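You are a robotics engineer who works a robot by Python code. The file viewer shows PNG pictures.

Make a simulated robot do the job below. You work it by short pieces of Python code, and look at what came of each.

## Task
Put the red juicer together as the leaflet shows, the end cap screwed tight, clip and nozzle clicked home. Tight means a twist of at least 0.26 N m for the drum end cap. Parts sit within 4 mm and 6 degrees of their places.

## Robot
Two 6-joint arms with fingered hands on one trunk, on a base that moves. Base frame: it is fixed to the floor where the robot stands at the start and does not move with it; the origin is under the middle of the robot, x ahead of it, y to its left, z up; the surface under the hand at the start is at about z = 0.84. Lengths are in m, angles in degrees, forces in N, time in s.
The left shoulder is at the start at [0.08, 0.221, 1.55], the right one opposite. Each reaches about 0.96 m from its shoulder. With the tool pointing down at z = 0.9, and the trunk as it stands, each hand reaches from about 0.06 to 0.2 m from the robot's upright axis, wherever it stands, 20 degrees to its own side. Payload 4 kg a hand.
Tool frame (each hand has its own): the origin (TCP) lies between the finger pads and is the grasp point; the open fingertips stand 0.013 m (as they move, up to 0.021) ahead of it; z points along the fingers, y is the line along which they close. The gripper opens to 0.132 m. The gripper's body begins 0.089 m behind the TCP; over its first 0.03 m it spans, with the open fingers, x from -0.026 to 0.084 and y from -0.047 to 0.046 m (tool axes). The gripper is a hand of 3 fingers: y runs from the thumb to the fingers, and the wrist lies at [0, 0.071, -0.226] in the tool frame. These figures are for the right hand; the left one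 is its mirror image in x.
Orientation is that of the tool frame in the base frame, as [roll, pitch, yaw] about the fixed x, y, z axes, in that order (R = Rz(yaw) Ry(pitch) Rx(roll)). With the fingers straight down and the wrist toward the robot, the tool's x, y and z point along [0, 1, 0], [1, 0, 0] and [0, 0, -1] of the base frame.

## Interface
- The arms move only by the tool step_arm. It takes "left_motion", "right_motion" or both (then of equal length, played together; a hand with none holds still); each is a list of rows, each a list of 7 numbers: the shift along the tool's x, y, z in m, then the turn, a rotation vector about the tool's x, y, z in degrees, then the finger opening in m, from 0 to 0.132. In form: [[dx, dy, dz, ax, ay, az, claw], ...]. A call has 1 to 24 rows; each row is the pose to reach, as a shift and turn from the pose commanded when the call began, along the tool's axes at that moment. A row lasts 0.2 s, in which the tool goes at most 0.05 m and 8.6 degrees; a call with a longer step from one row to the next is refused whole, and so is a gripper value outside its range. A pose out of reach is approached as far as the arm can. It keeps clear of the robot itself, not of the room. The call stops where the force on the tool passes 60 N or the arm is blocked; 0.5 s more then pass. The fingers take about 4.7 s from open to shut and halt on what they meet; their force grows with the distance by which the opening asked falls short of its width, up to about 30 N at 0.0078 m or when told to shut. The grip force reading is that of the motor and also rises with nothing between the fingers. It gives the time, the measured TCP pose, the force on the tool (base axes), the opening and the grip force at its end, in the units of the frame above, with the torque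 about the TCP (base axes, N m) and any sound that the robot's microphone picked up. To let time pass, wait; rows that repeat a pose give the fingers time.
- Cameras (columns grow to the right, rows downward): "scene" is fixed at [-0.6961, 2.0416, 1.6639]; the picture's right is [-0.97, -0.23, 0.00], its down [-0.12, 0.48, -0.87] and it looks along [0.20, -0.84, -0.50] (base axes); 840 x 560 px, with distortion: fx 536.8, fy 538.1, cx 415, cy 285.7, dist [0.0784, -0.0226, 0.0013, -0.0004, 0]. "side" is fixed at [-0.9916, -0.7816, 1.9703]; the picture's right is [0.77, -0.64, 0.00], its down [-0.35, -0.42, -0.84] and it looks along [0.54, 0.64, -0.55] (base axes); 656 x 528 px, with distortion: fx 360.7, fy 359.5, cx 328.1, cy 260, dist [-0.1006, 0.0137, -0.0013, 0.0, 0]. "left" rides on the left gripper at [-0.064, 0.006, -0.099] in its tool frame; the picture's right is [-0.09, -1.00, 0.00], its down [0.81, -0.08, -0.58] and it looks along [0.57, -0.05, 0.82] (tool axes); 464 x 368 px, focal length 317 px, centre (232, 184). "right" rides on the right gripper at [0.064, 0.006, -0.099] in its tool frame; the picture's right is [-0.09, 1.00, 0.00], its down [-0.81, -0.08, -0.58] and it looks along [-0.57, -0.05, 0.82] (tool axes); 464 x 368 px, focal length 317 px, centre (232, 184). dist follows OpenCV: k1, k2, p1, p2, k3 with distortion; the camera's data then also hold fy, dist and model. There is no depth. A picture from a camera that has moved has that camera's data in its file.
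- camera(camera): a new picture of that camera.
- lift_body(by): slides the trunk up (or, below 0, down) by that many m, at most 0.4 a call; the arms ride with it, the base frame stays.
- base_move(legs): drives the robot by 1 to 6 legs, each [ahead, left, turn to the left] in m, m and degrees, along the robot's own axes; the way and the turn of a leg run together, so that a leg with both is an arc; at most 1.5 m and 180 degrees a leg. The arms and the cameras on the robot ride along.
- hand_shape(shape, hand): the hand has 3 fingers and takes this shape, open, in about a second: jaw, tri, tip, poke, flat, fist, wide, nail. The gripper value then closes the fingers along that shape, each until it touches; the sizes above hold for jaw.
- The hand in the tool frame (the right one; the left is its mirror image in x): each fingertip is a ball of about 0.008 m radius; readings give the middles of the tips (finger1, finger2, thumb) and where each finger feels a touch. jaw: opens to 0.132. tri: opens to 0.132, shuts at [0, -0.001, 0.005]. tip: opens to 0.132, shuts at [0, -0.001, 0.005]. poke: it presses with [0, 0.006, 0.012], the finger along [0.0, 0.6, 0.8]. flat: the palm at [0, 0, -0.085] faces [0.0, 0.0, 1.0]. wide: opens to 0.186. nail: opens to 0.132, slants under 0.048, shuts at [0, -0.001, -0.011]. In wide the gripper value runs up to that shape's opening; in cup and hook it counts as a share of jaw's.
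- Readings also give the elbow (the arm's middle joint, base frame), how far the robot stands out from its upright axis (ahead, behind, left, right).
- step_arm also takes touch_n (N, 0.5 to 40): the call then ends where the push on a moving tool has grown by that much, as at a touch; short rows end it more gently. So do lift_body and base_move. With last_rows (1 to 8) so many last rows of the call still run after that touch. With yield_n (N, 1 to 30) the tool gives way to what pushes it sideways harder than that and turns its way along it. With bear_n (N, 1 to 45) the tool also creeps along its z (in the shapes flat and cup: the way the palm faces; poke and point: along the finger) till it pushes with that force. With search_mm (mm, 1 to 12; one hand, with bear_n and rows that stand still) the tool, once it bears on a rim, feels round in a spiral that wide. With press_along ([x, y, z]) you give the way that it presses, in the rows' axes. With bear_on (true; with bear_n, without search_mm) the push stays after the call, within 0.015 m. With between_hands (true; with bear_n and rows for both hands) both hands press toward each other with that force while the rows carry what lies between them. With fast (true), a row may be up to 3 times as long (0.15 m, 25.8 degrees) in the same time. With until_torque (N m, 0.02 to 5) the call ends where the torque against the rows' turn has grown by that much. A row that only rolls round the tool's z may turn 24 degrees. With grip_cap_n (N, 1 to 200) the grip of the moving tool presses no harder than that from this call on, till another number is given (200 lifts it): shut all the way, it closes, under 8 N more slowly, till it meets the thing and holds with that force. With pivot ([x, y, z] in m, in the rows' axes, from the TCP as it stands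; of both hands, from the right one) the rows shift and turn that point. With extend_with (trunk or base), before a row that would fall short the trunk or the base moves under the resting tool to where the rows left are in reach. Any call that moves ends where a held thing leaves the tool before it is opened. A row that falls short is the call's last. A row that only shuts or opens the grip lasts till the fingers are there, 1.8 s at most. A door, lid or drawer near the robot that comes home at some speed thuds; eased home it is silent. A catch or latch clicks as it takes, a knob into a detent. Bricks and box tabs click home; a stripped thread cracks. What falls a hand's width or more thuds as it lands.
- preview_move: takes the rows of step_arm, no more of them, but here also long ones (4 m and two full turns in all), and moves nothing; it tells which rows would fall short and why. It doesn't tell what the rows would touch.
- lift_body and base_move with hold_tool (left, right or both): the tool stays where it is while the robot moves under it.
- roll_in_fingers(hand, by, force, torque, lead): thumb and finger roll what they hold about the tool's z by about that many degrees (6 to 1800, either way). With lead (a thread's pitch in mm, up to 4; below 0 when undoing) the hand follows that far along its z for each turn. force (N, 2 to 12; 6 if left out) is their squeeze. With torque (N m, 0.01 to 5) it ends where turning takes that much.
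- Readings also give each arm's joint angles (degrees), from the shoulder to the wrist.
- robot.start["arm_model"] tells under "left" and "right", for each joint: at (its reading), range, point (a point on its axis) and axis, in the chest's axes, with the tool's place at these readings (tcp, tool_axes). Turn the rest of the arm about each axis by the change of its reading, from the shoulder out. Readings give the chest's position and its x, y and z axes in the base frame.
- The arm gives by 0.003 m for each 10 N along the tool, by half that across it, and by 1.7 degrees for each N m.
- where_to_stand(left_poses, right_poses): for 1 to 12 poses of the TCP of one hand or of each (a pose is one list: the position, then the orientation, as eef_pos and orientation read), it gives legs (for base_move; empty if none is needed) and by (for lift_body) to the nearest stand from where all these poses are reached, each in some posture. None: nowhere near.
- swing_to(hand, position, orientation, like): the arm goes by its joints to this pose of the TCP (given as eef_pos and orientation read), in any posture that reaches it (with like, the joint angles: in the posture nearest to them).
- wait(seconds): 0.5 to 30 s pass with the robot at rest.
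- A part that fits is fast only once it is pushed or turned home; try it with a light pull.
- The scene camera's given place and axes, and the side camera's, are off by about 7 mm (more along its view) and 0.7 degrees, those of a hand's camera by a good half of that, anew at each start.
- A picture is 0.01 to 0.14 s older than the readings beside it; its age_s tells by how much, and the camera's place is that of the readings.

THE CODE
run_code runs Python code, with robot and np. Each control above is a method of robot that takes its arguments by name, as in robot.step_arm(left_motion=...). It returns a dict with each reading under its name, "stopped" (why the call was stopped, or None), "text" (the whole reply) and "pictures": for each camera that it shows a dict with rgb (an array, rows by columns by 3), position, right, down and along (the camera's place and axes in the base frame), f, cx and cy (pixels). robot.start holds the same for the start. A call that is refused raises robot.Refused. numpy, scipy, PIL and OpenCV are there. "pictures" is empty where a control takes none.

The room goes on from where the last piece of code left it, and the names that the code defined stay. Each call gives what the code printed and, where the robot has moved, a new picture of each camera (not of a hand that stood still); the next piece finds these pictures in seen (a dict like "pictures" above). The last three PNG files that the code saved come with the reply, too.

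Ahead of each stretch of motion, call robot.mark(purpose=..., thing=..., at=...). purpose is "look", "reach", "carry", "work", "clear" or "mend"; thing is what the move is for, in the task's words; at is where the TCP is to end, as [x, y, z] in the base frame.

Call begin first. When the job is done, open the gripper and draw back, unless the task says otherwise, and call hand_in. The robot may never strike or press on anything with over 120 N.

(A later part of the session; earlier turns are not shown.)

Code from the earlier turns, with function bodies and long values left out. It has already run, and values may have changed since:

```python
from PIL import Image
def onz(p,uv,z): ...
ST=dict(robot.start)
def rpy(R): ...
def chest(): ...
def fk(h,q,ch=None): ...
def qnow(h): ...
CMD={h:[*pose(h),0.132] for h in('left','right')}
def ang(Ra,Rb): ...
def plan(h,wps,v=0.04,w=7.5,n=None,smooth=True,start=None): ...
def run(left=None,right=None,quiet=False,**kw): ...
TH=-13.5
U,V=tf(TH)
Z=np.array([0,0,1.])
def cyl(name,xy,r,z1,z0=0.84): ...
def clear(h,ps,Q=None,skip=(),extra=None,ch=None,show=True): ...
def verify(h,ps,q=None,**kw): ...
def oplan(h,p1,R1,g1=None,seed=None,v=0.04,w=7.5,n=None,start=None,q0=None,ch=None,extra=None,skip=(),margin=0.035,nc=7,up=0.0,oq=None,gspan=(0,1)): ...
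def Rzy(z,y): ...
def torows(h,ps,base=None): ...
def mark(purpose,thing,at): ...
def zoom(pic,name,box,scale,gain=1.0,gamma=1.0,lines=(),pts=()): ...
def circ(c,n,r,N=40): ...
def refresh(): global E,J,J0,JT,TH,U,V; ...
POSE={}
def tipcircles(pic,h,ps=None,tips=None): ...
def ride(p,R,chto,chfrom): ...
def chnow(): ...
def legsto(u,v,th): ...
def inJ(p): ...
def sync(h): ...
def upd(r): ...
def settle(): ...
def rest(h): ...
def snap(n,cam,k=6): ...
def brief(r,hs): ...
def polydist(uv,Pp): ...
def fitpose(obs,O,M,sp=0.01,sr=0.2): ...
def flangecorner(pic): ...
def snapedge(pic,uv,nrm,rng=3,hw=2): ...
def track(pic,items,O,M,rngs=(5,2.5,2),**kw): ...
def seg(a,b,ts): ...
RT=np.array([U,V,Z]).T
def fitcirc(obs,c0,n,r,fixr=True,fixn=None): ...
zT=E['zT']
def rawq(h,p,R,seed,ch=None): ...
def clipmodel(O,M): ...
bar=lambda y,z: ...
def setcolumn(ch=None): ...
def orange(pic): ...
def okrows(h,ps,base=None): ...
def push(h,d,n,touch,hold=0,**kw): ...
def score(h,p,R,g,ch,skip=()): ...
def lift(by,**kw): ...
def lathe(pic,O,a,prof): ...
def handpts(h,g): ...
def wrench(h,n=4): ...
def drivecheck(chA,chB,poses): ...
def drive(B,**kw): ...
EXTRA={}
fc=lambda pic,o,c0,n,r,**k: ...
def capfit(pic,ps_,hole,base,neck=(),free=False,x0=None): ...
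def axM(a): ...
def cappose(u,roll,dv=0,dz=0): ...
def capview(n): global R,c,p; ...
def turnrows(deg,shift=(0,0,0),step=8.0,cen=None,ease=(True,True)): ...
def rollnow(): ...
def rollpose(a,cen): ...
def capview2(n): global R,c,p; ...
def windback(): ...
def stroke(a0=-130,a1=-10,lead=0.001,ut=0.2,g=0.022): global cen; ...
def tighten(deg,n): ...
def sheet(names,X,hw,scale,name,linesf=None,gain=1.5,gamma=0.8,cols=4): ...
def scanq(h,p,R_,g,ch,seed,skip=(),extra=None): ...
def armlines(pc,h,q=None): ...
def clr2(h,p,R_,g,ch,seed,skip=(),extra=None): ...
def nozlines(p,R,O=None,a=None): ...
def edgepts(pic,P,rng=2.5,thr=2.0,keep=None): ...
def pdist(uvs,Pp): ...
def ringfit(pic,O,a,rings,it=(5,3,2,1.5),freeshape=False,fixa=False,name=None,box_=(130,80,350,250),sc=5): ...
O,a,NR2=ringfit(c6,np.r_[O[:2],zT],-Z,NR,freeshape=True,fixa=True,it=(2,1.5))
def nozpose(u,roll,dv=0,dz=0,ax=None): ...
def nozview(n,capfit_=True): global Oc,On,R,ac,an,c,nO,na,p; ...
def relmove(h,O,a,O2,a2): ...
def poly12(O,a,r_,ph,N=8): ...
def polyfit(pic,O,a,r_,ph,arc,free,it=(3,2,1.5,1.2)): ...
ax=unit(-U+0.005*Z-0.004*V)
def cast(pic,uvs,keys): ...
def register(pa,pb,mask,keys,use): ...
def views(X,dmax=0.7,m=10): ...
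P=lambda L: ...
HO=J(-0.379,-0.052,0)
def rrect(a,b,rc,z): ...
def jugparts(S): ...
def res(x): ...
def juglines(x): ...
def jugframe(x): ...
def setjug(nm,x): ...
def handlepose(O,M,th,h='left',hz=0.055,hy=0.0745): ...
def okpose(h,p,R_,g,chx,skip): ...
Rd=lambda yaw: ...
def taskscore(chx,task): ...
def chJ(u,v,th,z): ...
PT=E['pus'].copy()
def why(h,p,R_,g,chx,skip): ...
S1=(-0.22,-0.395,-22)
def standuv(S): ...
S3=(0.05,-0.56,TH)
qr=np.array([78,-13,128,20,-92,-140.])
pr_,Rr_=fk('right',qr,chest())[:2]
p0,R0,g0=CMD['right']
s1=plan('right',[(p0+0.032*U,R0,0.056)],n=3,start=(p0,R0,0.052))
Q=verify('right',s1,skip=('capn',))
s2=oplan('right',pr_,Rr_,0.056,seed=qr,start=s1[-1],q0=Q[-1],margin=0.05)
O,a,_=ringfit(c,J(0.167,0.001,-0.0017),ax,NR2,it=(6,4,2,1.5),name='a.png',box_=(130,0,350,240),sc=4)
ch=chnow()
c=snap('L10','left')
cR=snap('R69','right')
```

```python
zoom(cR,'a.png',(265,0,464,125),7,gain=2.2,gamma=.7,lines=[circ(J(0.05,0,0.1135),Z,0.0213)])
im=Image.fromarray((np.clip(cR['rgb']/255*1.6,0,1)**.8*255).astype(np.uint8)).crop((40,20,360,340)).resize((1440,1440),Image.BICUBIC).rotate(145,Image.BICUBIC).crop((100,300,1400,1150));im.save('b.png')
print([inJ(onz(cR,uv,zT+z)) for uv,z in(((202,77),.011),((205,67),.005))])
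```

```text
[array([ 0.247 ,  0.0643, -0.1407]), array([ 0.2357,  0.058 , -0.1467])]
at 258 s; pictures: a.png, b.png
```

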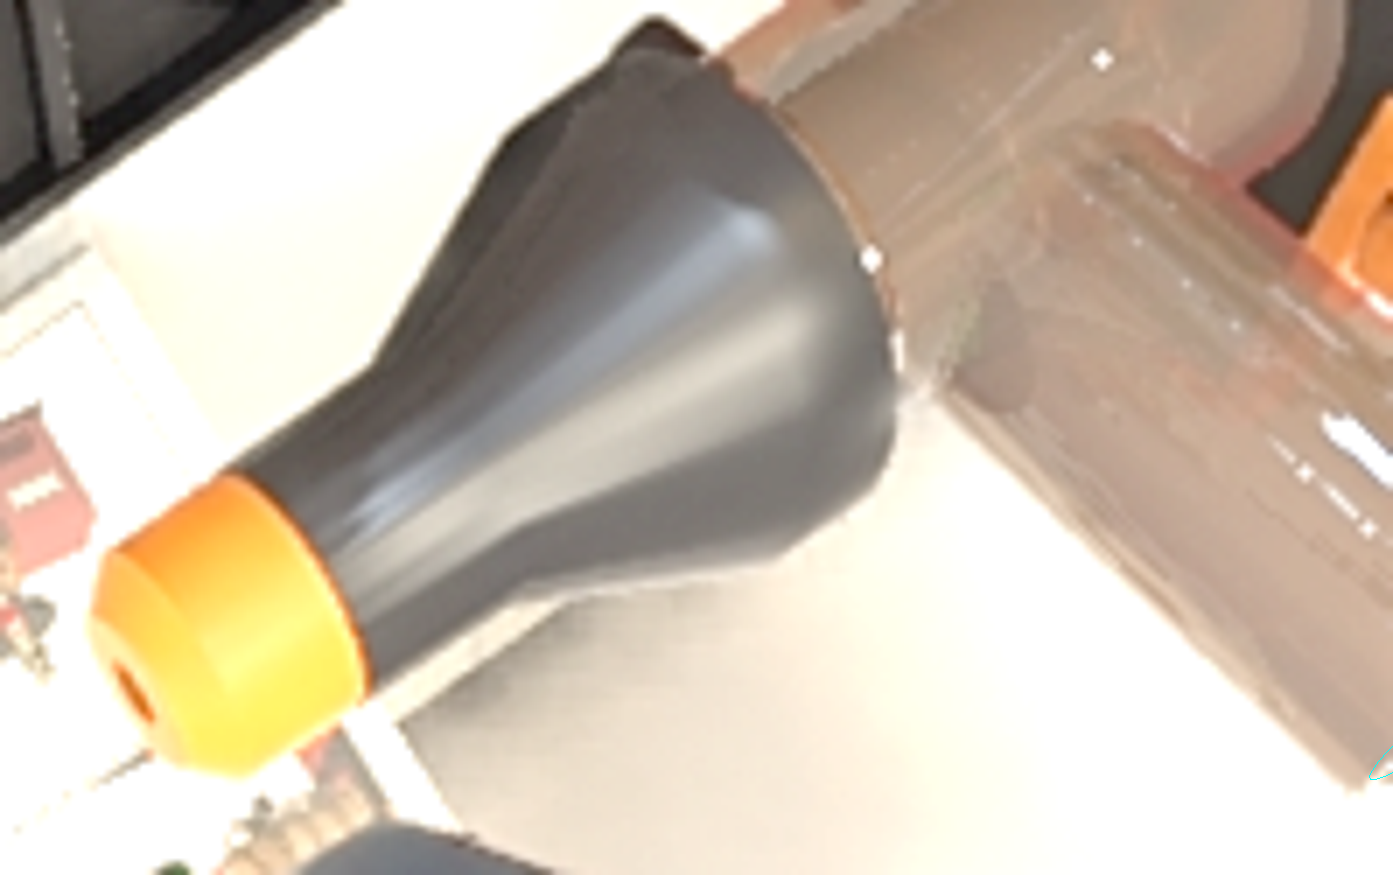

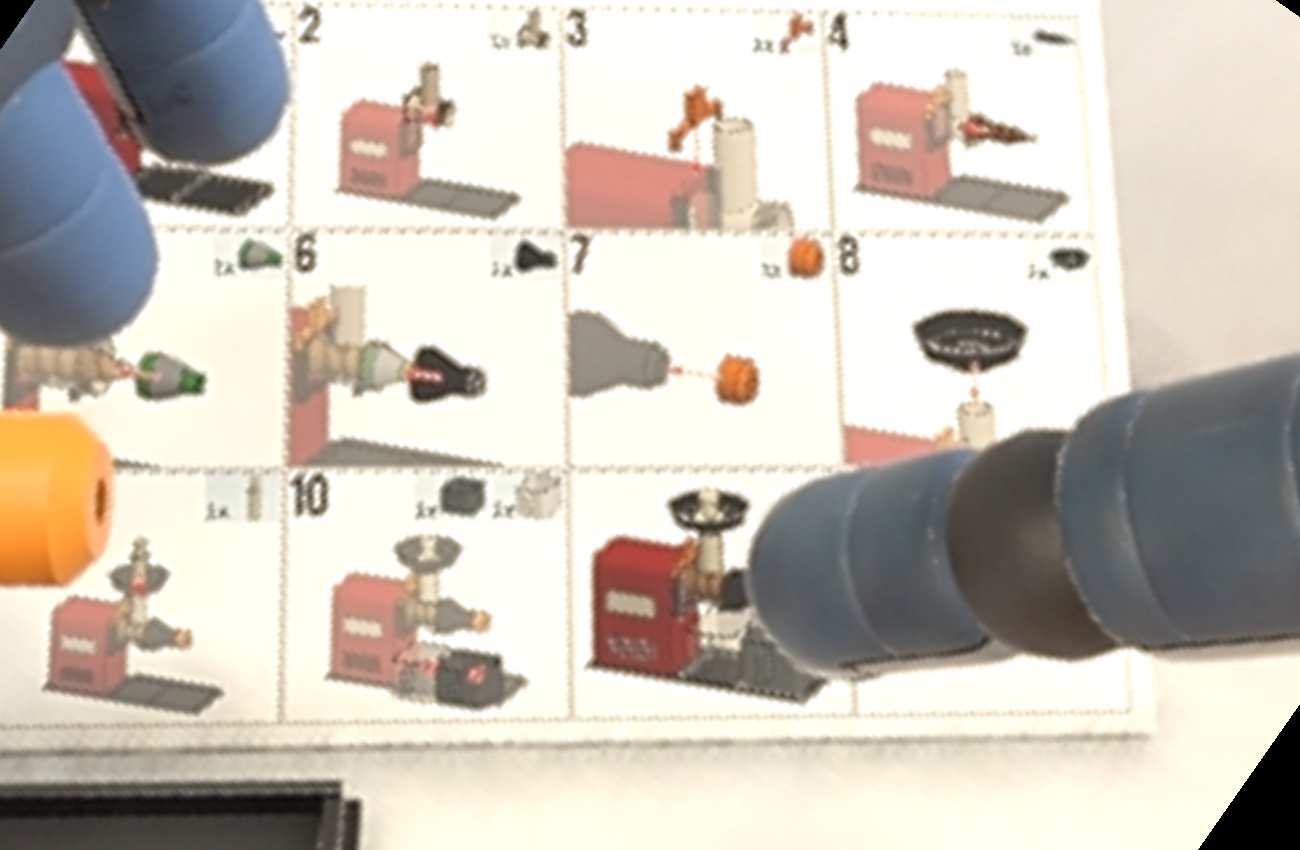

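```python
p0,R0,g0=CMD['left'];print(rpy(R0)-[0,0,TH])
y0=rpy(R0)[2]-TH
def rollpath(p1,y1,n,g,lead=1.0):
    sp=np.ones(n);sp[0]=.3;sp[-1]=.45;sp[1]=sp[-2]=.85;ts=np.cumsum(sp)/sp.sum();out=[]
    for t in ts:
        pp=p0+(p1-p0)*t;pp[2]=p0[2]+(p1[2]-p0[2])*(1-(1-t)**lead);out.append((pp,Rd(y0+(y1-y0)*t),g))
    return out
ph=HO+0.115*Z
for lead in(1,3):
    ps=rollpath(ph,-80-360,16,0.132,lead);Q=verify('left',ps);print(Q[:,4].round(0),max(ang(a[1],b[1]) for a,b in zip(ps,ps[1:])))
```

```text
[-179.885     0.1633 -112.501 ]
rows 16 maxerr 0.2576 at 6 qmin [ -13.  -31.   87.  -41. -115. -143.] qmax [ 50.  21. 121.  42. -55. 117.] end [ -13.  -31.  121.  -23.  -55. -143.] maxstep 30.0
clear {'jughandle': (0.045, 14, 'fing')}
[ -95. -105. -115. -115. -115. -115. -115. -115. -115. -115. -111.  -99.  -85.  -72.  -61.  -55.] 22.664290901760467
rows 16 maxerr 0.1675 at 6 qmin [ -13.  -31.   81.  -40. -115. -143.] qmax [ 50.  21. 121.  41. -55. 116.] end [ -13.  -31.  121.  -23.  -55. -143.] maxstep 25.0
clear {'jug': (0.026, 9, 'fing'), 'jughandle': (0.034, 10, 'fing')}
[ -94. -103. -114. -115. -115. -115. -115. -115. -115. -115. -106.  -95.  -83.  -70.  -60.  -55.] 22.664290901760467
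at 258 s; pictures: none, as the robot has not moved
```

```python
r=upd(robot.hand_shape(shape='wide',hand='left'));print(r['left_fingertips'],r['left_width']);CMD['left'][2]=0.186
Rho=Rd(-125);ph=HO+0.095*Z
ps=plan('left',[(ph+0.04*Z-0.03*U+0.015*V,Rho,0.17),(ph,Rho,0.165)]);Q=verify('left',ps)
r=run(left=ps);print(r['left_fingertips'])
c=snap('L11','left');p,R=POSE['L11'];print(inJ(p))
HR=[(.042,.072,None),(.042,.069,None),(.022,.0565,None),(.022,.021,None)]
zoom(c,'a.png',(0,0,464,368),3,gain=2,gamma=.7,lines=[circ(HO+h*Z,Z,r_,80) for h,r_,_ in HR])
```

```text
[[-0.0123, 0.1013, -0.0115], [0.0126, 0.1015, -0.0126], [-0.0001, -0.1025, -0.013]] 0.1862
rows 13 maxerr 0.0000 at 10 qmin [  5. -31.  93.  25. -92. 123.] qmax [ 49.  19. 122.  36. -54. 138.] end [  5. -31. 117.  25. -54. 138.] maxstep 7.0
clear {'hopper': (0.039, 12, 'fing'), 'column': (0.016, 8, 'elbow')}
left pJ [-0.4494 -0.0136 -0.0006] F [-0.2  0.3  0.7] M [-0.02 -0.01  0.  ] w 0.1748 gf 0.1 q [ 23. -25. 123.  31. -71. 127.]
  t 262.3 stopped None {'left hand out of reach, approached as far as the arm can': "row 10 (row 10: the arm would meet the robot's body; short by 0.01 m and 0.0 degrees)"}
[[-0.0123, 0.0931, -0.0069], [0.0117, 0.0936, -0.0068], [0.0004, -0.0944, -0.0095]]
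[-0.4502 -0.0151 -0.0005]
at 262 s; pictures: scene, left, side, a.png
```

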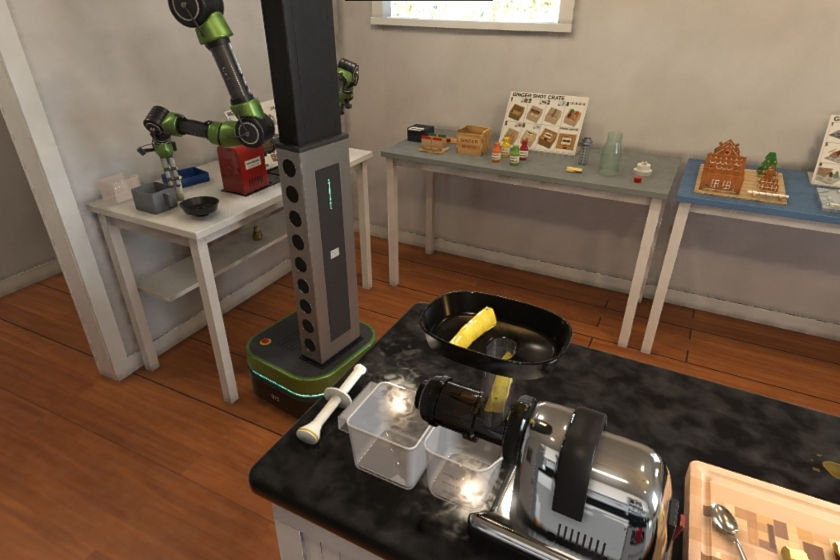

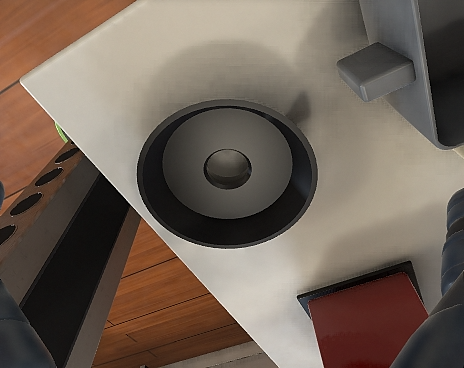

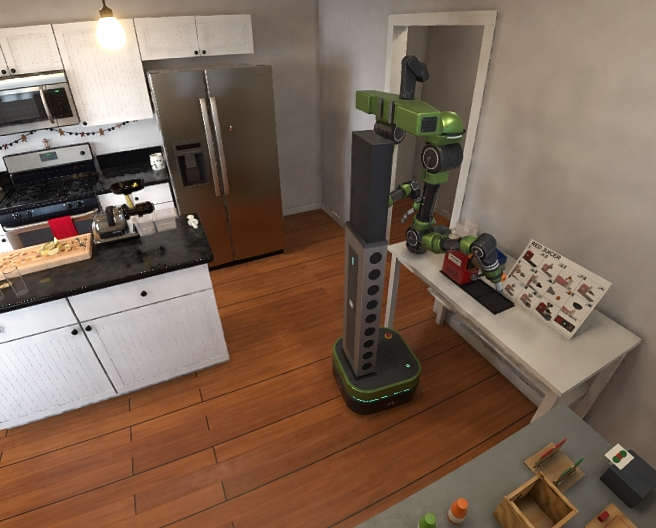

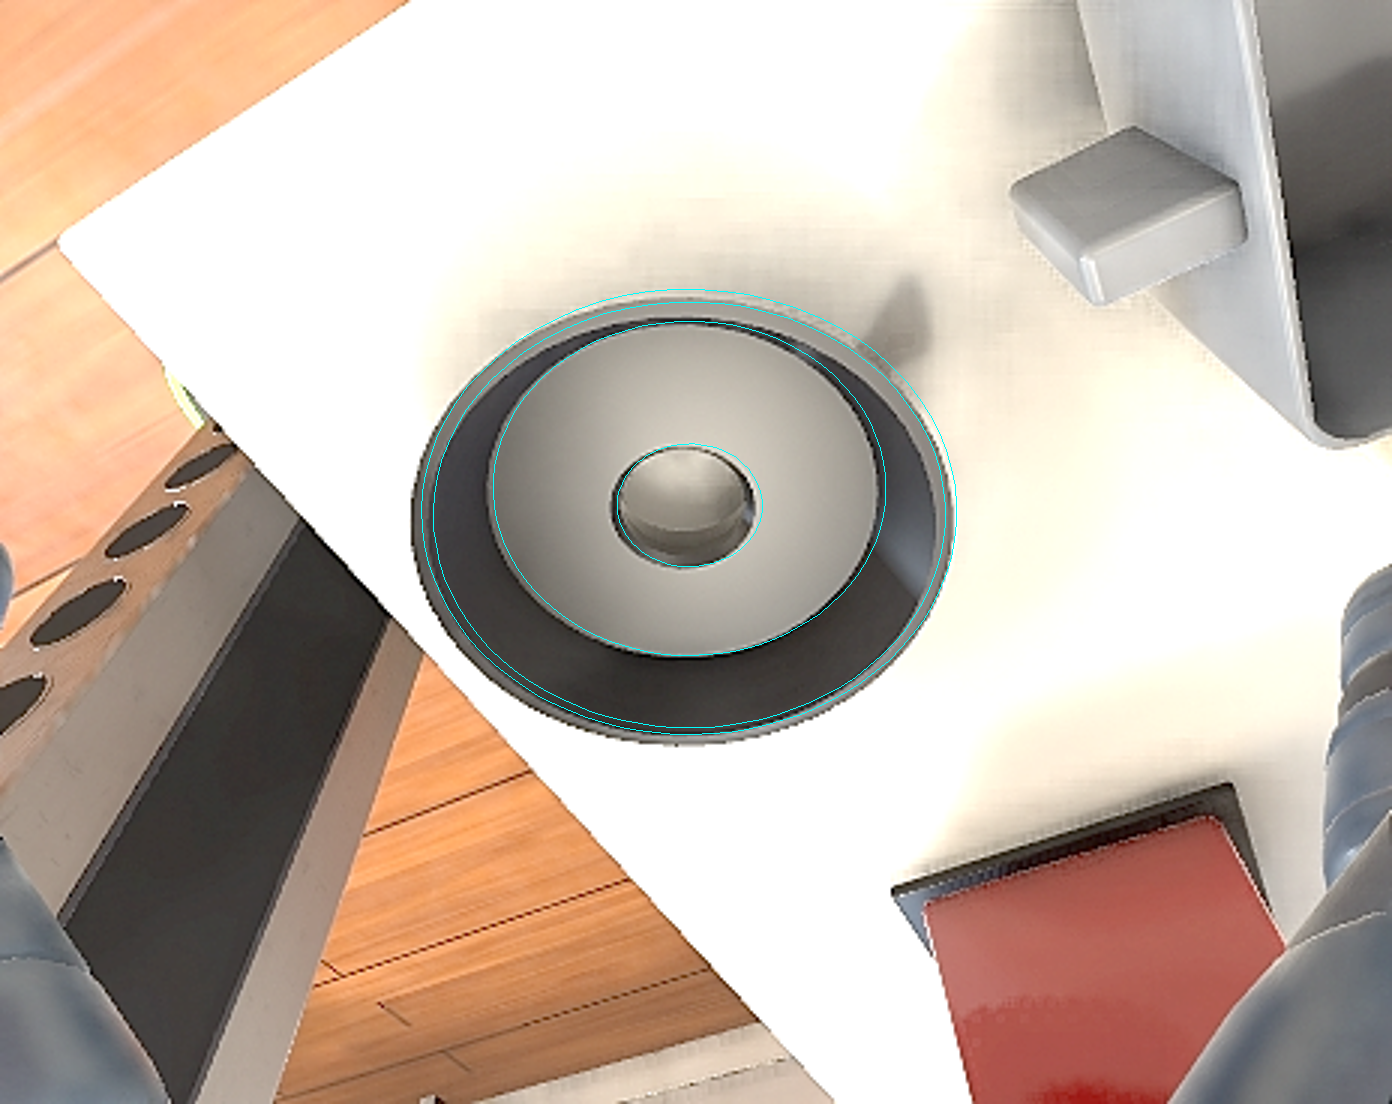

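```python
sync('left');CMD['left'][2]=0.175;clear('left',[CMD['left']],[qnow('left')])
HR=[(.045,.072,None),(.045,.068,None),(.022,.0565,None),(.022,.021,None)]
O,a,HR2=ringfit(c,HO-0.002*V,-Z,[HR[i] for i in(2,0,1,3)],freeshape=True,fixa=True,it=(2.5,2,1.5,1.2));print(inJ(O),[np.round(x[:2],4) for x in HR2])
def preview(h,ps):
    r=robot.preview_move(**{h+'_motion':torows(h,ps[:24])});t=r['text'];print(t[:t.find('time')] if 'time' in t else t[:500]);return r
Rho=Rd(-113);ph=HO+0.085*Z
ps=oplan('left',ph,Rho,0.165,seed=[2,-31,115,12,-50,155],margin=0.04,skip=('hopper',));verify('left',ps)
print([inJ(x[0]).round(3).tolist() for x in ps])
r=preview('left',ps+[(HO+0.03*Z,Rho,0.16)]);print(r['text'][:600])
```

```text
clear {'column': (0.013, 0, 'elbow')}
n [72, 72, 72, 67] med 0.07
[-0.3793 -0.0541 -0.1517] [array([0.022 , 0.0563]), array([0.046 , 0.0723]), array([0.046 , 0.0677]), array([0.022, 0.021])]
rows 5 maxerr 0.0001 at 1 qmin [  0. -31. 115.  14. -70. 133.] qmax [ 18. -24. 122.  26. -46. 158.] end [  0. -31. 115.  14. -46. 158.] maxstep 9.0
clear {'jug': (0.04, 2, 'fing'), 'column': (0.026, 0, 'elbow')}
rows 5 maxerr 0.0001 at 1 qmin [  0. -31. 115.  14. -70. 133.] qmax [ 18. -24. 122.  26. -46. 158.] end [  0. -31. 115.  14. -46. 158.] maxstep 9.0
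clear {'hopper': (0.029, 4, 'fing'), 'jug': (0.04, 2, 'fing'), 'column': (0.026, 0, 'elbow')}
[[-0.437, -0.013, -0.004], [-0.412, -0.017, -0.014], [-0.396, -0.035, -0.033], [-0.385, -0.046, -0.055], [-0.379, -0.052, -0.067]]
every row is in reach
left fingertips at the last pose, as now bent (base frame): [[0.515, 0.35, 0.877], [0.5, 0.331, 0.878], [0.657, 0.226, 0.879]]
every row is in reach
left fingertips at the last pose, as now bent (base frame): [[0.515, 0.35, 0.877], [0.5, 0.331, 0.878], [0.657, 0.226, 0.879]]
at 262 s; pictures: scene, side
```

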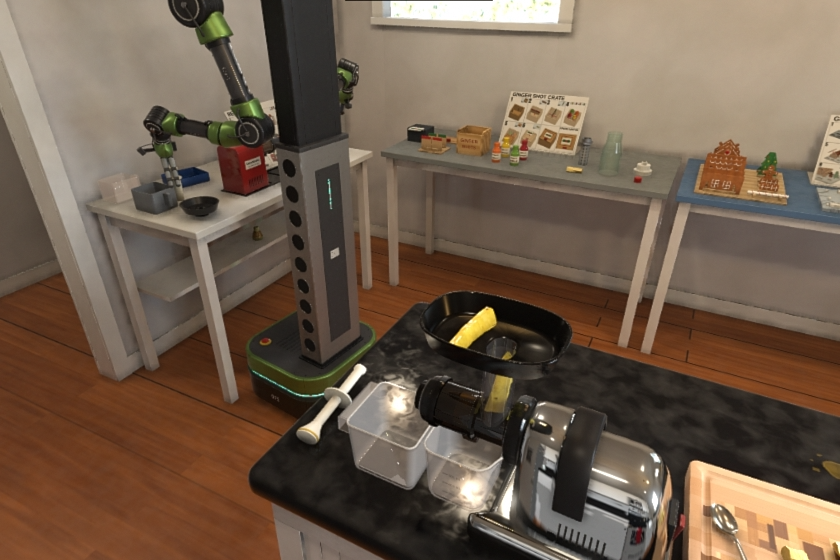

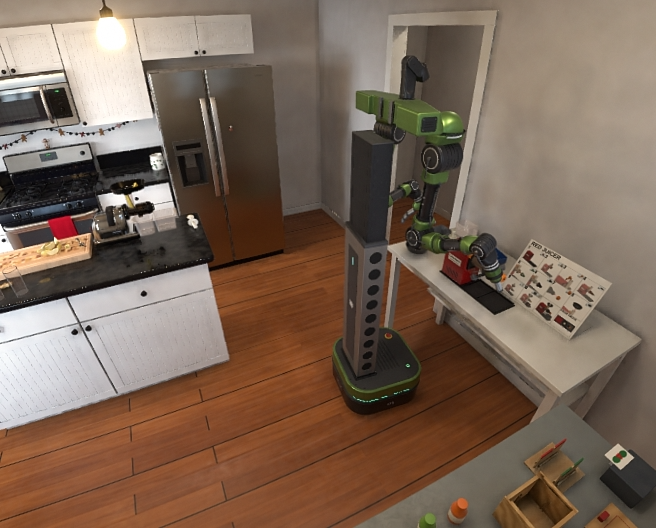

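```python
HO=J(-0.3793,-0.0535,0);HO[2]=zT;ph=HO+0.075*Z
ps=oplan('left',ph,Rho,0.165,seed=[2,-31,115,12,-50,155],margin=0.04,skip=('hopper',));verify('left',ps)
r=run(left=ps);print(r['left_fingertips'])
c=snap('L12','left');p,R=POSE['L12'];print(inJ(p))
O,a,_=ringfit(c,HO,-Z,[HR2[0],HR2[3]],it=(6,4,2,1.5));print(inJ(O),np.degrees(RT.T@a).round(1))
zoom(c,'a.png',(0,0,464,368),2.5,gain=2,gamma=.7,lines=[circ(O-a*h,a,r_,80) for h,r_,_ in HR2]+tipcircles(c,'left',(p,R)))
```

```text
rows 5 maxerr 0.0001 at 1 qmin [  0. -31. 113.  15. -69. 134.] qmax [ 17. -24. 122.  26. -45. 157.] end [  0. -31. 113.  15. -45. 157.] maxstep 9.0
clear {'jug': (0.04, 2, 'fing'), 'column': (0.027, 0, 'elbow')}
rows 5 maxerr 0.0001 at 1 qmin [  0. -31. 113.  15. -69. 134.] qmax [ 17. -24. 122.  26. -45. 157.] end [  0. -31. 113.  15. -45. 157.] maxstep 9.0
clear {'hopper': (0.02, 4, 'fing'), 'jug': (0.04, 2, 'fing'), 'column': (0.027, 0, 'elbow')}
left pJ [-0.3787 -0.0535 -0.0785] F [ 0.3  0.1 -0.5] M [-0.05 -0.01  0.04] w 0.1662 gf 0.1 q [ -0. -31. 114.  14. -44. 158.]
  t 263.8 stopped None {}
[[-0.0115, 0.0893, -0.0055], [0.0122, 0.0901, -0.0058], [0.0, -0.0925, -0.0077]]
[-0.3784 -0.0528 -0.0787]
n [65, 72] med 0.12
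[-0.379  -0.0519 -0.1521] [  0.1  -0.1 -57.3]
at 264 s; pictures: scene, left, side, a.png
```

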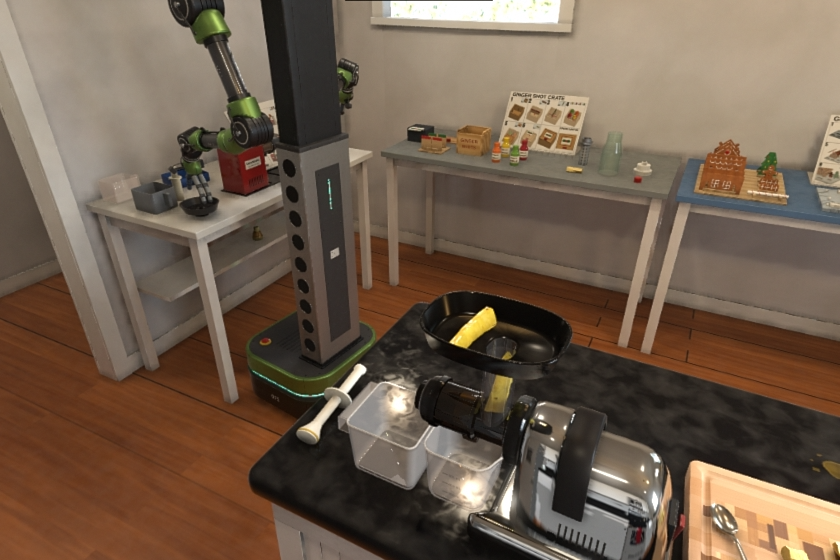

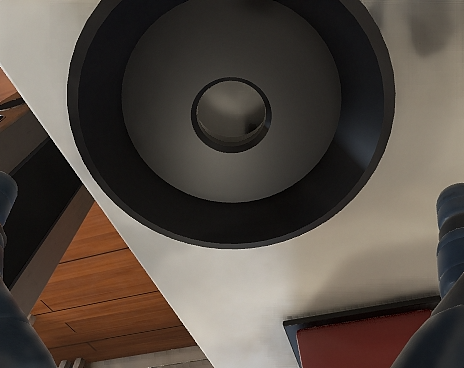

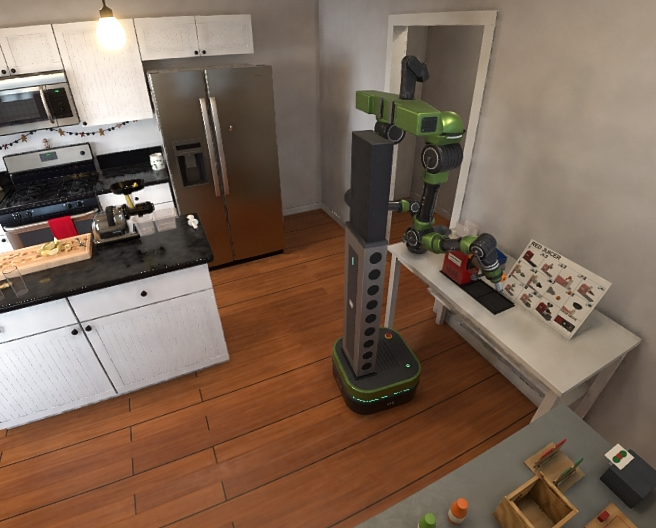

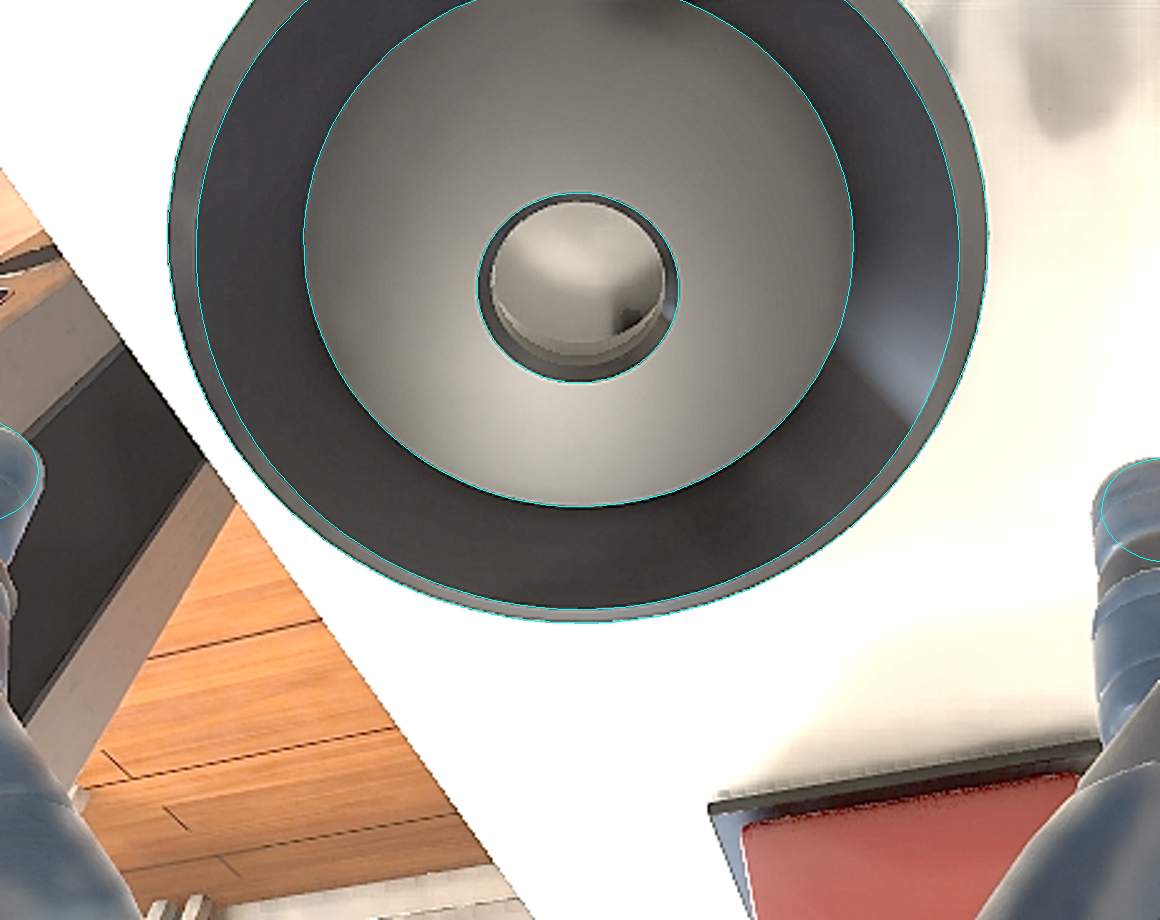

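```python
def pinchpose(O,az,tilt=25,h=0.034):
    "fingers outside at azimuth az (from -V, toward -U), thumb inside"
    o=-np.cos(np.radians(az))*V-np.sin(np.radians(az))*U;t=np.radians(tilt)
    z=-np.cos(t)*Z-np.sin(t)*o;y=np.cos(t)*o-np.sin(t)*Z;rm=0.0586+(h-0.022)*0.475
    return O+rm*o+h*Z-0.0045*z+0.0005*y,Rzy(z,y)
HT=J(0.05,0,0.1135-0.015)
for az in range(-60,151,15):
    pp,RR=pinchpose(HO,az);print(az,why('left',pp,RR,.03,ch,('hopper',)),why('left',pp-0.04*RR[:,2],RR,.03,ch,('hopper',)),'| place',why('left',*pinchpose(HT+0.03*Z,az),.004,ch,('chute',)))
```

```text
-60 ([-57, -12, 85, -53, -111, -58], 'motor', 0.051, 'wrist') None | place None
-45 ([-64, -19, 91, -57, -104, -61], 'column', 0.087, 'fore') ([-68, -20, 98, -57, -111, -65], 'column', 0.08, 'fore') | place None
-30 ([-70, -27, 96, -60, -96, -63], 'column', 0.078, 'fore') ([-76, -29, 103, -59, -103, -66], 'column', 0.067, 'wrist') | place ([-74, 38, 66, -68, -115, -94], 'column', 0.087, 'elbow')
-15 ([-76, -35, 99, -64, -86, -64], 'column', 0.056, 'wrist') ([-84, -37, 107, -61, -96, -65], 'column', 0.04, 'wrist') | place ([-75, 28, 82, -68, -105, -106], 'column', 0.07, 'elbow')
0 ([-77, -42, 101, -71, -73, -64], 'column', 0.07, 'wrist') ([-95, -45, 109, -62, -89, -62], 'column', 0.056, 'wrist') | place ([-75, 19, 96, -64, -95, -116], 'column', 0.056, 'elbow')
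15 ([36, -46, 102, 92, -39, 66], 'column', -0.077, 'elbow') ([-68, -53, 110, -82, -52, -66], 'column', 0.107, 'wrist') | place ([-73, 11, 107, -56, -83, -126], 'column', 0.051, 'elbow')
30 ([67, -40, 101, 68, -78, 64], 'column', -0.068, 'elbow') ([81, -42, 109, 62, -91, 63], 'column', -0.02, 'elbow') | place ([-69, 4, 116, -44, -71, -139], 'column', 0.062, 'elbow')
45 ([64, -32, 98, 62, -90, 64], 'column', -0.058, 'elbow') ([71, -34, 106, 60, -98, 66], 'column', -0.043, 'elbow') | place ([-61, -1, 122, -24, -61, -157], 'column', 0.078, 'elbow')
60 ([58, -24, 94, 59, -99, 63], 'column', -0.028, 'elbow') ([63, -26, 101, 58, -106, 66], 'column', -0.037, 'elbow') | place None
75 ([51, -17, 89, 56, -107, 60], 'column', 0.018, 'elbow') ([55, -18, 96, 56, -113, 64], 'column', 0.011, 'elbow') | place ([-42, -1, 122, 27, -61, 155], 'clip', 0.077, 'fing')
90 ([44, -10, 83, 52, -114, 57], 'column', 0.064, 'elbow') None | place ([-34, 5, 115, 45, -72, 137], 'clip', 0.077, 'fing')
105 None None | place ([-30, 12, 106, 58, -84, 125], 'clip', 0.077, 'fing')
120 None None | place ([-28, 20, 95, 65, -96, 115], 'clip', 0.076, 'fing')
135 None None | place ([-28, 29, 81, 69, -106, 104], 'clip', 0.079, 'fing')
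150 None None | place None
at 264 s; pictures: none, as the robot has not moved
```

```python
for az in range(-120,61,15):
    pp,RR=pinchpose(HO,az);print(az,why('right',pp,RR,.03,ch,('hopper',)),why('right',pp+0.1*Z,RR,.03,ch,('hopper',)),'| place',why('right',*pinchpose(HT+0.03*Z,az,28),.004,ch,('chute',)))
```

```text
-120 ([-33, 16, 52, 65, -85, 68], 'motor', -0.022, 'wrist') ([-33, 10, 78, 65, -93, 86], 'motor', 0.058, 'wrist') | place None
-105 ([-33, 5, 67, 69, -73, 78], 'motor', -0.043, 'wrist') ([-33, 1, 89, 65, -80, 95], 'motor', 0.053, 'wrist') | place None
-90 ([-37, -4, 77, 71, -57, 86], 'motor', -0.047, 'wrist') ([-37, -8, 98, 62, -64, 104], 'motor', 0.05, 'wrist') | place None
-75 ([-44, -10, 84, 71, -37, 95], 'motor', -0.006, 'wrist') ([-44, -14, 104, 54, -45, 118], 'motor', 0.065, 'wrist') | place None
-60 ([-55, -14, 87, 55, -14, 121], 'motor', 0.052, 'wrist') ([-55, -18, 107, 26, -27, 151], 'motor', 0.081, 'body') | place None
-45 ([-68, -14, 87, -59, -16, -115], 'column', 0.081, 'fore') ([-68, -18, 107, -30, -28, -146], 'column', 0.082, 'fore') | place ([42, -12, 132, 73, -105, 116], 'column', 0.052, 'elbow')
-30 ([-79, -10, 83, -71, -39, -94], 'column', 0.06, 'fore') ([-79, -14, 104, -54, -47, -116], 'column', 0.061, 'fore') | place ([42, -23, 140, 65, -91, 119], 'column', -0.009, 'elbow')
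-15 ([-85, -3, 76, -70, -59, -85], 'column', 0.049, 'fore') ([-85, -7, 97, -62, -66, -103], 'column', 0.049, 'fore') | place ([34, -34, 146, 55, -71, 125], 'column', -0.034, 'elbow')
0 ([-88, 6, 66, -68, -74, -77], 'column', 0.036, 'elbow') ([-88, 2, 88, -64, -82, -94], 'column', 0.041, 'fore') | place None
15 ([-88, 17, 50, -64, -86, -67], 'column', 0.02, 'elbow') ([-88, 11, 77, -64, -94, -85], 'column', 0.023, 'elbow') | place None
30 ([-87, 39, 13, -59, -88, -48], 'column', 0.029, 'elbow') ([-87, 22, 62, -62, -105, -76], 'column', 0.025, 'elbow') | place ([-36, -33, 145, -56, -72, -124], 'clip', 0.083, 'fing')
45 None ([-84, 34, 42, -56, -111, -62], 'column', 0.04, 'elbow') | place ([-42, -22, 139, -66, -92, -119], 'clip', 0.078, 'fing')
60 None None | place ([-43, -12, 131, -73, -105, -116], 'clip', 0.076, 'fing')
at 264 s; pictures: none, as the robot has not moved
```

```python
for u,v,th in((-0.22,-0.47,-21.7),(-0.22,-0.51,-21.7),(-0.28,-0.47,-21.7),(-0.28,-0.47,-14),(-0.25,-0.45,-12)):
    chx=chJ(u,v,th,1.566);setcolumn(chx);print('==',u,v,th,'leg',round(np.hypot(u+.48,v+.125),3))
    for az in (60,75):
        pp,RR=pinchpose(HO,az);print('  ',az,why('left',pp,RR,.03,chx,('hopper',)),why('left',pp+0.05*Z,RR,.03,chx,('hopper',)),why('left',pp+0.2*Z+0.1*U+0.05*V,RR,.03,chx,('hopper',)))
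    print('   place',[why('left',*pinchpose(HT+0.03*Z,az,28),.004,chx,('chute',)) for az in(75,90)])
    print('   pusher',why('left',PT,Rd(-135),.05,chx,('pusher','pusher2')),why('left',J(.05,0,.29),Rd(-180),.03,chx,('chute',)))
setcolumn()
```

```text
== -0.22 -0.47 -21.7 leg 0.432
   60 ([44, -17, 89, 64, -88, 71], 'column', 0.021, 'elbow') ([44, -19, 99, 64, -92, 78], 'column', 0.009, 'elbow') ([18, -20, 125, 60, -80, 113], 'column', 0.037, 'elbow')
   75 ([41, -8, 81, 60, -99, 67], 'column', 0.076, 'elbow') ([41, -11, 92, 62, -103, 74], 'column', 0.058, 'elbow') ([20, -10, 117, 65, -95, 106], 'column', 0.069, 'elbow')
   place [([-33, 6, 113, 38, -61, 145], 'clip', 0.076, 'fing'), ([-27, 12, 104, 54, -73, 129], 'clip', 0.076, 'fing')]
   pusher ([-1, 12, 83, 25, -63, 139], 'jug', 0.041, 'fing') ([-41, 40, 93, 26, -100, 151], 'clip', 0.202, 'fing')
== -0.22 -0.51 -21.7 leg 0.465
   60 ([39, -12, 85, 65, -84, 74], 'column', 0.052, 'elbow') ([39, -14, 96, 65, -88, 81], 'column', 0.041, 'elbow') ([16, -13, 120, 59, -79, 114], 'column', 0.059, 'elbow')
   75 ([37, -3, 76, 62, -96, 68], 'jug', 0.103, 'body') ([37, -6, 87, 63, -100, 76], 'column', 0.089, 'elbow') ([19, -4, 111, 65, -94, 107], 'column', 0.1, 'elbow')
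   place [([-29, 10, 107, 41, -62, 141], 'clip', 0.076, 'fing'), ([-24, 17, 98, 56, -74, 126], 'clip', 0.076, 'fing')]
   pusher ([-1, 19, 74, 26, -61, 137], 'jug', 0.041, 'fing') ([-38, 44, 86, 27, -98, 147], 'clip', 0.202, 'fing')
== -0.28 -0.47 -21.7 leg 0.399
   60 ([31, -21, 92, 68, -76, 75], 'column', 0.015, 'elbow') ([31, -24, 102, 66, -80, 83], 'column', 0.005, 'elbow') ([4, -20, 125, 54, -68, 120], 'column', 0.059, 'elbow')
   75 ([31, -12, 85, 64, -90, 71], 'column', 0.055, 'elbow') ([31, -15, 96, 64, -94, 79], 'column', 0.04, 'elbow') ([9, -12, 118, 62, -85, 111], 'column', 0.067, 'elbow')
   place [([-39, 11, 105, 33, -56, 149], 'clip', 0.076, 'fing'), ([-33, 17, 97, 50, -67, 131], 'clip', 0.076, 'fing')]
   pusher ([-9, 14, 80, 21, -60, 146], 'jug', 0.041, 'fing') ([-45, 46, 81, 23, -93, 151], 'clip', 0.202, 'fing')
== -0.28 -0.47 -14 leg 0.399
   60 ([18, -18, 89, 69, -72, 78], 'column', 0.041, 'elbow') ([18, -20, 100, 67, -75, 86], 'column', 0.037, 'elbow') ([-6, -15, 122, 53, -67, 122], 'column', 0.074, 'elbow')
   75 ([19, -9, 82, 65, -86, 73], 'column', 0.074, 'elbow') ([19, -12, 93, 65, -90, 81], 'column', 0.061, 'elbow') ([-1, -7, 114, 61, -84, 112], 'column', 0.086, 'elbow')
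   place [([-45, 16, 99, 35, -56, 146], 'clip', 0.076, 'fing'), ([-39, 21, 91, 52, -66, 128], 'clip', 0.076, 'fing')]
   pusher ([-17, 20, 72, 21, -58, 146], 'jug', 0.041, 'fing') ([-51, 50, 72, 24, -90, 148], 'clip', 0.202, 'fing')
== -0.25 -0.45 -12 leg 0.398
   60 ([23, -18, 89, 67, -78, 75], 'column', 0.035, 'elbow') ([23, -20, 100, 66, -82, 83], 'column', 0.029, 'elbow') ([-2, -18, 123, 56, -71, 118], 'column', 0.069, 'elbow')
   75 ([23, -9, 82, 63, -91, 71], 'column', 0.073, 'elbow') ([23, -12, 93, 64, -95, 78], 'column', 0.059, 'elbow') ([2, -9, 116, 63, -88, 110], 'column', 0.079, 'elbow')
   place [([-45, 12, 105, 36, -58, 146], 'clip', 0.076, 'fing'), ([-40, 18, 97, 52, -69, 129], 'clip', 0.076, 'fing')]
   pusher ([-16, 16, 77, 23, -60, 143], 'jug', 0.041, 'fing') ([-52, 46, 81, 25, -94, 149], 'column', 0.197, 'elbow')
at 264 s; pictures: none, as the robot has not moved
```

```python
HO=J(-0.3792,-0.053,0);HO[2]=zT;cyl('hopper',HO,0.0723,zT+0.046)
pp,RR=pinchpose(HO,75)
mark('reach','hopper',pp)
r=drive(standuv((-0.23,-0.48,-21.7)),hold_tool='left');ch=chnow()
r=upd(robot.hand_shape(shape='jaw',hand='left'));CMD['left'][2]=0.132
ps=plan('left',[(pp-0.04*RR[:,2],RR,0.034)],n=14);Q=verify('left',ps)
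```

```text
left pJ [-0.3769 -0.0526 -0.0791] F [-0.2 -0.4 -1. ] M [-0.02 -0.01 -0.04] w 0.1621 gf 0.0 q [  0. -18. 105.  13. -49. 159.]
right pJ [ 0.2698 -0.2851  0.1152] F [ 0.3 -0.8 -0.7] M [ 0.02 -0.03 -0.02] w 0.0555 gf 0.0 q [  79.  -14.  130.   20.  -93. -141.]
  t 266.4 stopped None {}
[0.1305, 0.2474, -21.9] [0.1298, 0.2452, 1.5656]
rows 14 maxerr 0.0000 at 4 qmin [   2.  -19.   87.   17. -102.   72.] qmax [ 41.  -8. 105.  61. -49. 154.] end [  41.   -8.   87.   61. -102.   72.] maxstep 10.0
clear {'hopper': (0.009, 5, 'fing'), 'column': (0.029, 7, 'elbow')}
at 267 s; pictures: scene, right, left, side
```

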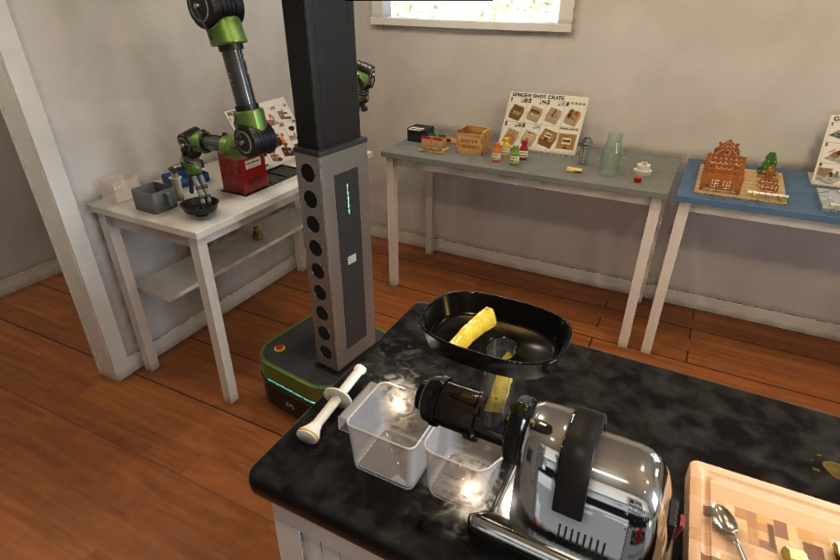

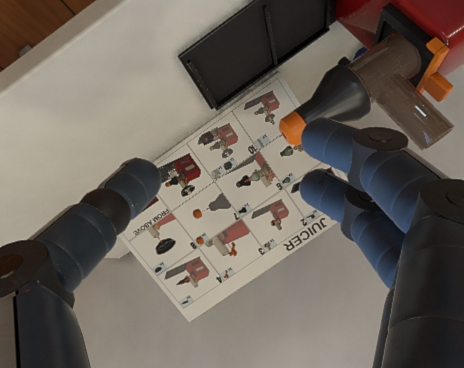

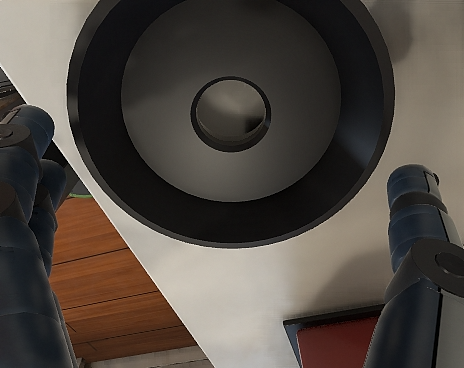

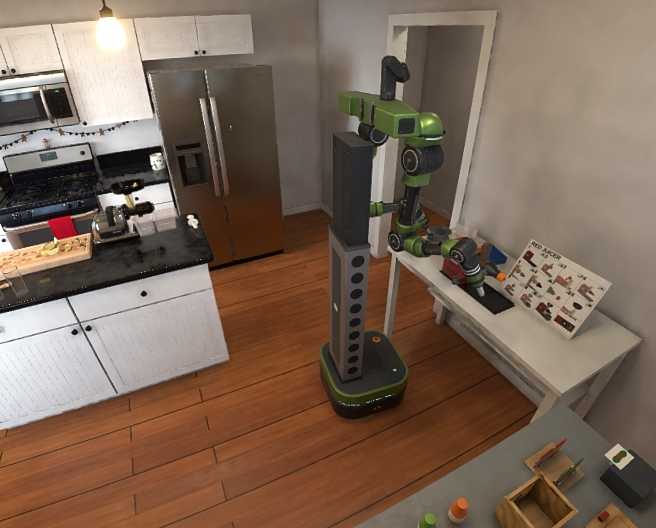

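```python
cR=snap('R70','right')
ps=oplan('left',pp-0.04*RR[:,2],RR,0.034,seed=[41,-8,87,61,-102,72],margin=0.035,n=15)
r=run(left=ps);print(r['left_fingertips'])
c=snap('L13','left');p,R=POSE['L13'];print(inJ(p))
O,a,_=ringfit(c,HO,-Z,HR2,fixa=True,it=(5,3,2,1.5));print(inJ(O),np.degrees(RT.T@a).round(1))
zoom(c,'a.png',(0,0,464,368),2.5,gain=2,gamma=.7,lines=[circ(O-a*h,a,r_,80) for h,r_,_ in HR2]+[np.array([p,p+0.045*R[:,2]])])
```

```text
rows 15 maxerr 0.0000 at 4 qmin [   2.  -18.   87.   16. -102.   72.] qmax [ 41.  -8. 108.  61. -52. 155.] end [  41.   -8.   87.   61. -102.   72.] maxstep 9.0
clear {'hopper': (0.021, 0, 'fing'), 'column': (0.035, 7, 'elbow')}
left pJ [-0.4601 -0.0749 -0.0766] F [-0.6 -0.5  1.6] M [ 0.01 -0.02  0.01] w 0.0334 gf 0.1 q [  42.   -9.   88.   61. -103.   72.]
  t 270.9 stopped None {}
[[-0.0117, 0.0262, 0.0049], [0.0122, 0.026, 0.0049], [-0.0004, -0.0261, 0.0036]]
[-0.4606 -0.0754 -0.0773]
n [55, 56, 56, 72] med 0.13
[-0.3798 -0.0541 -0.1515] [ -0.   -0.  -57.3]
at 271 s; pictures: scene, left, side, a.png
```

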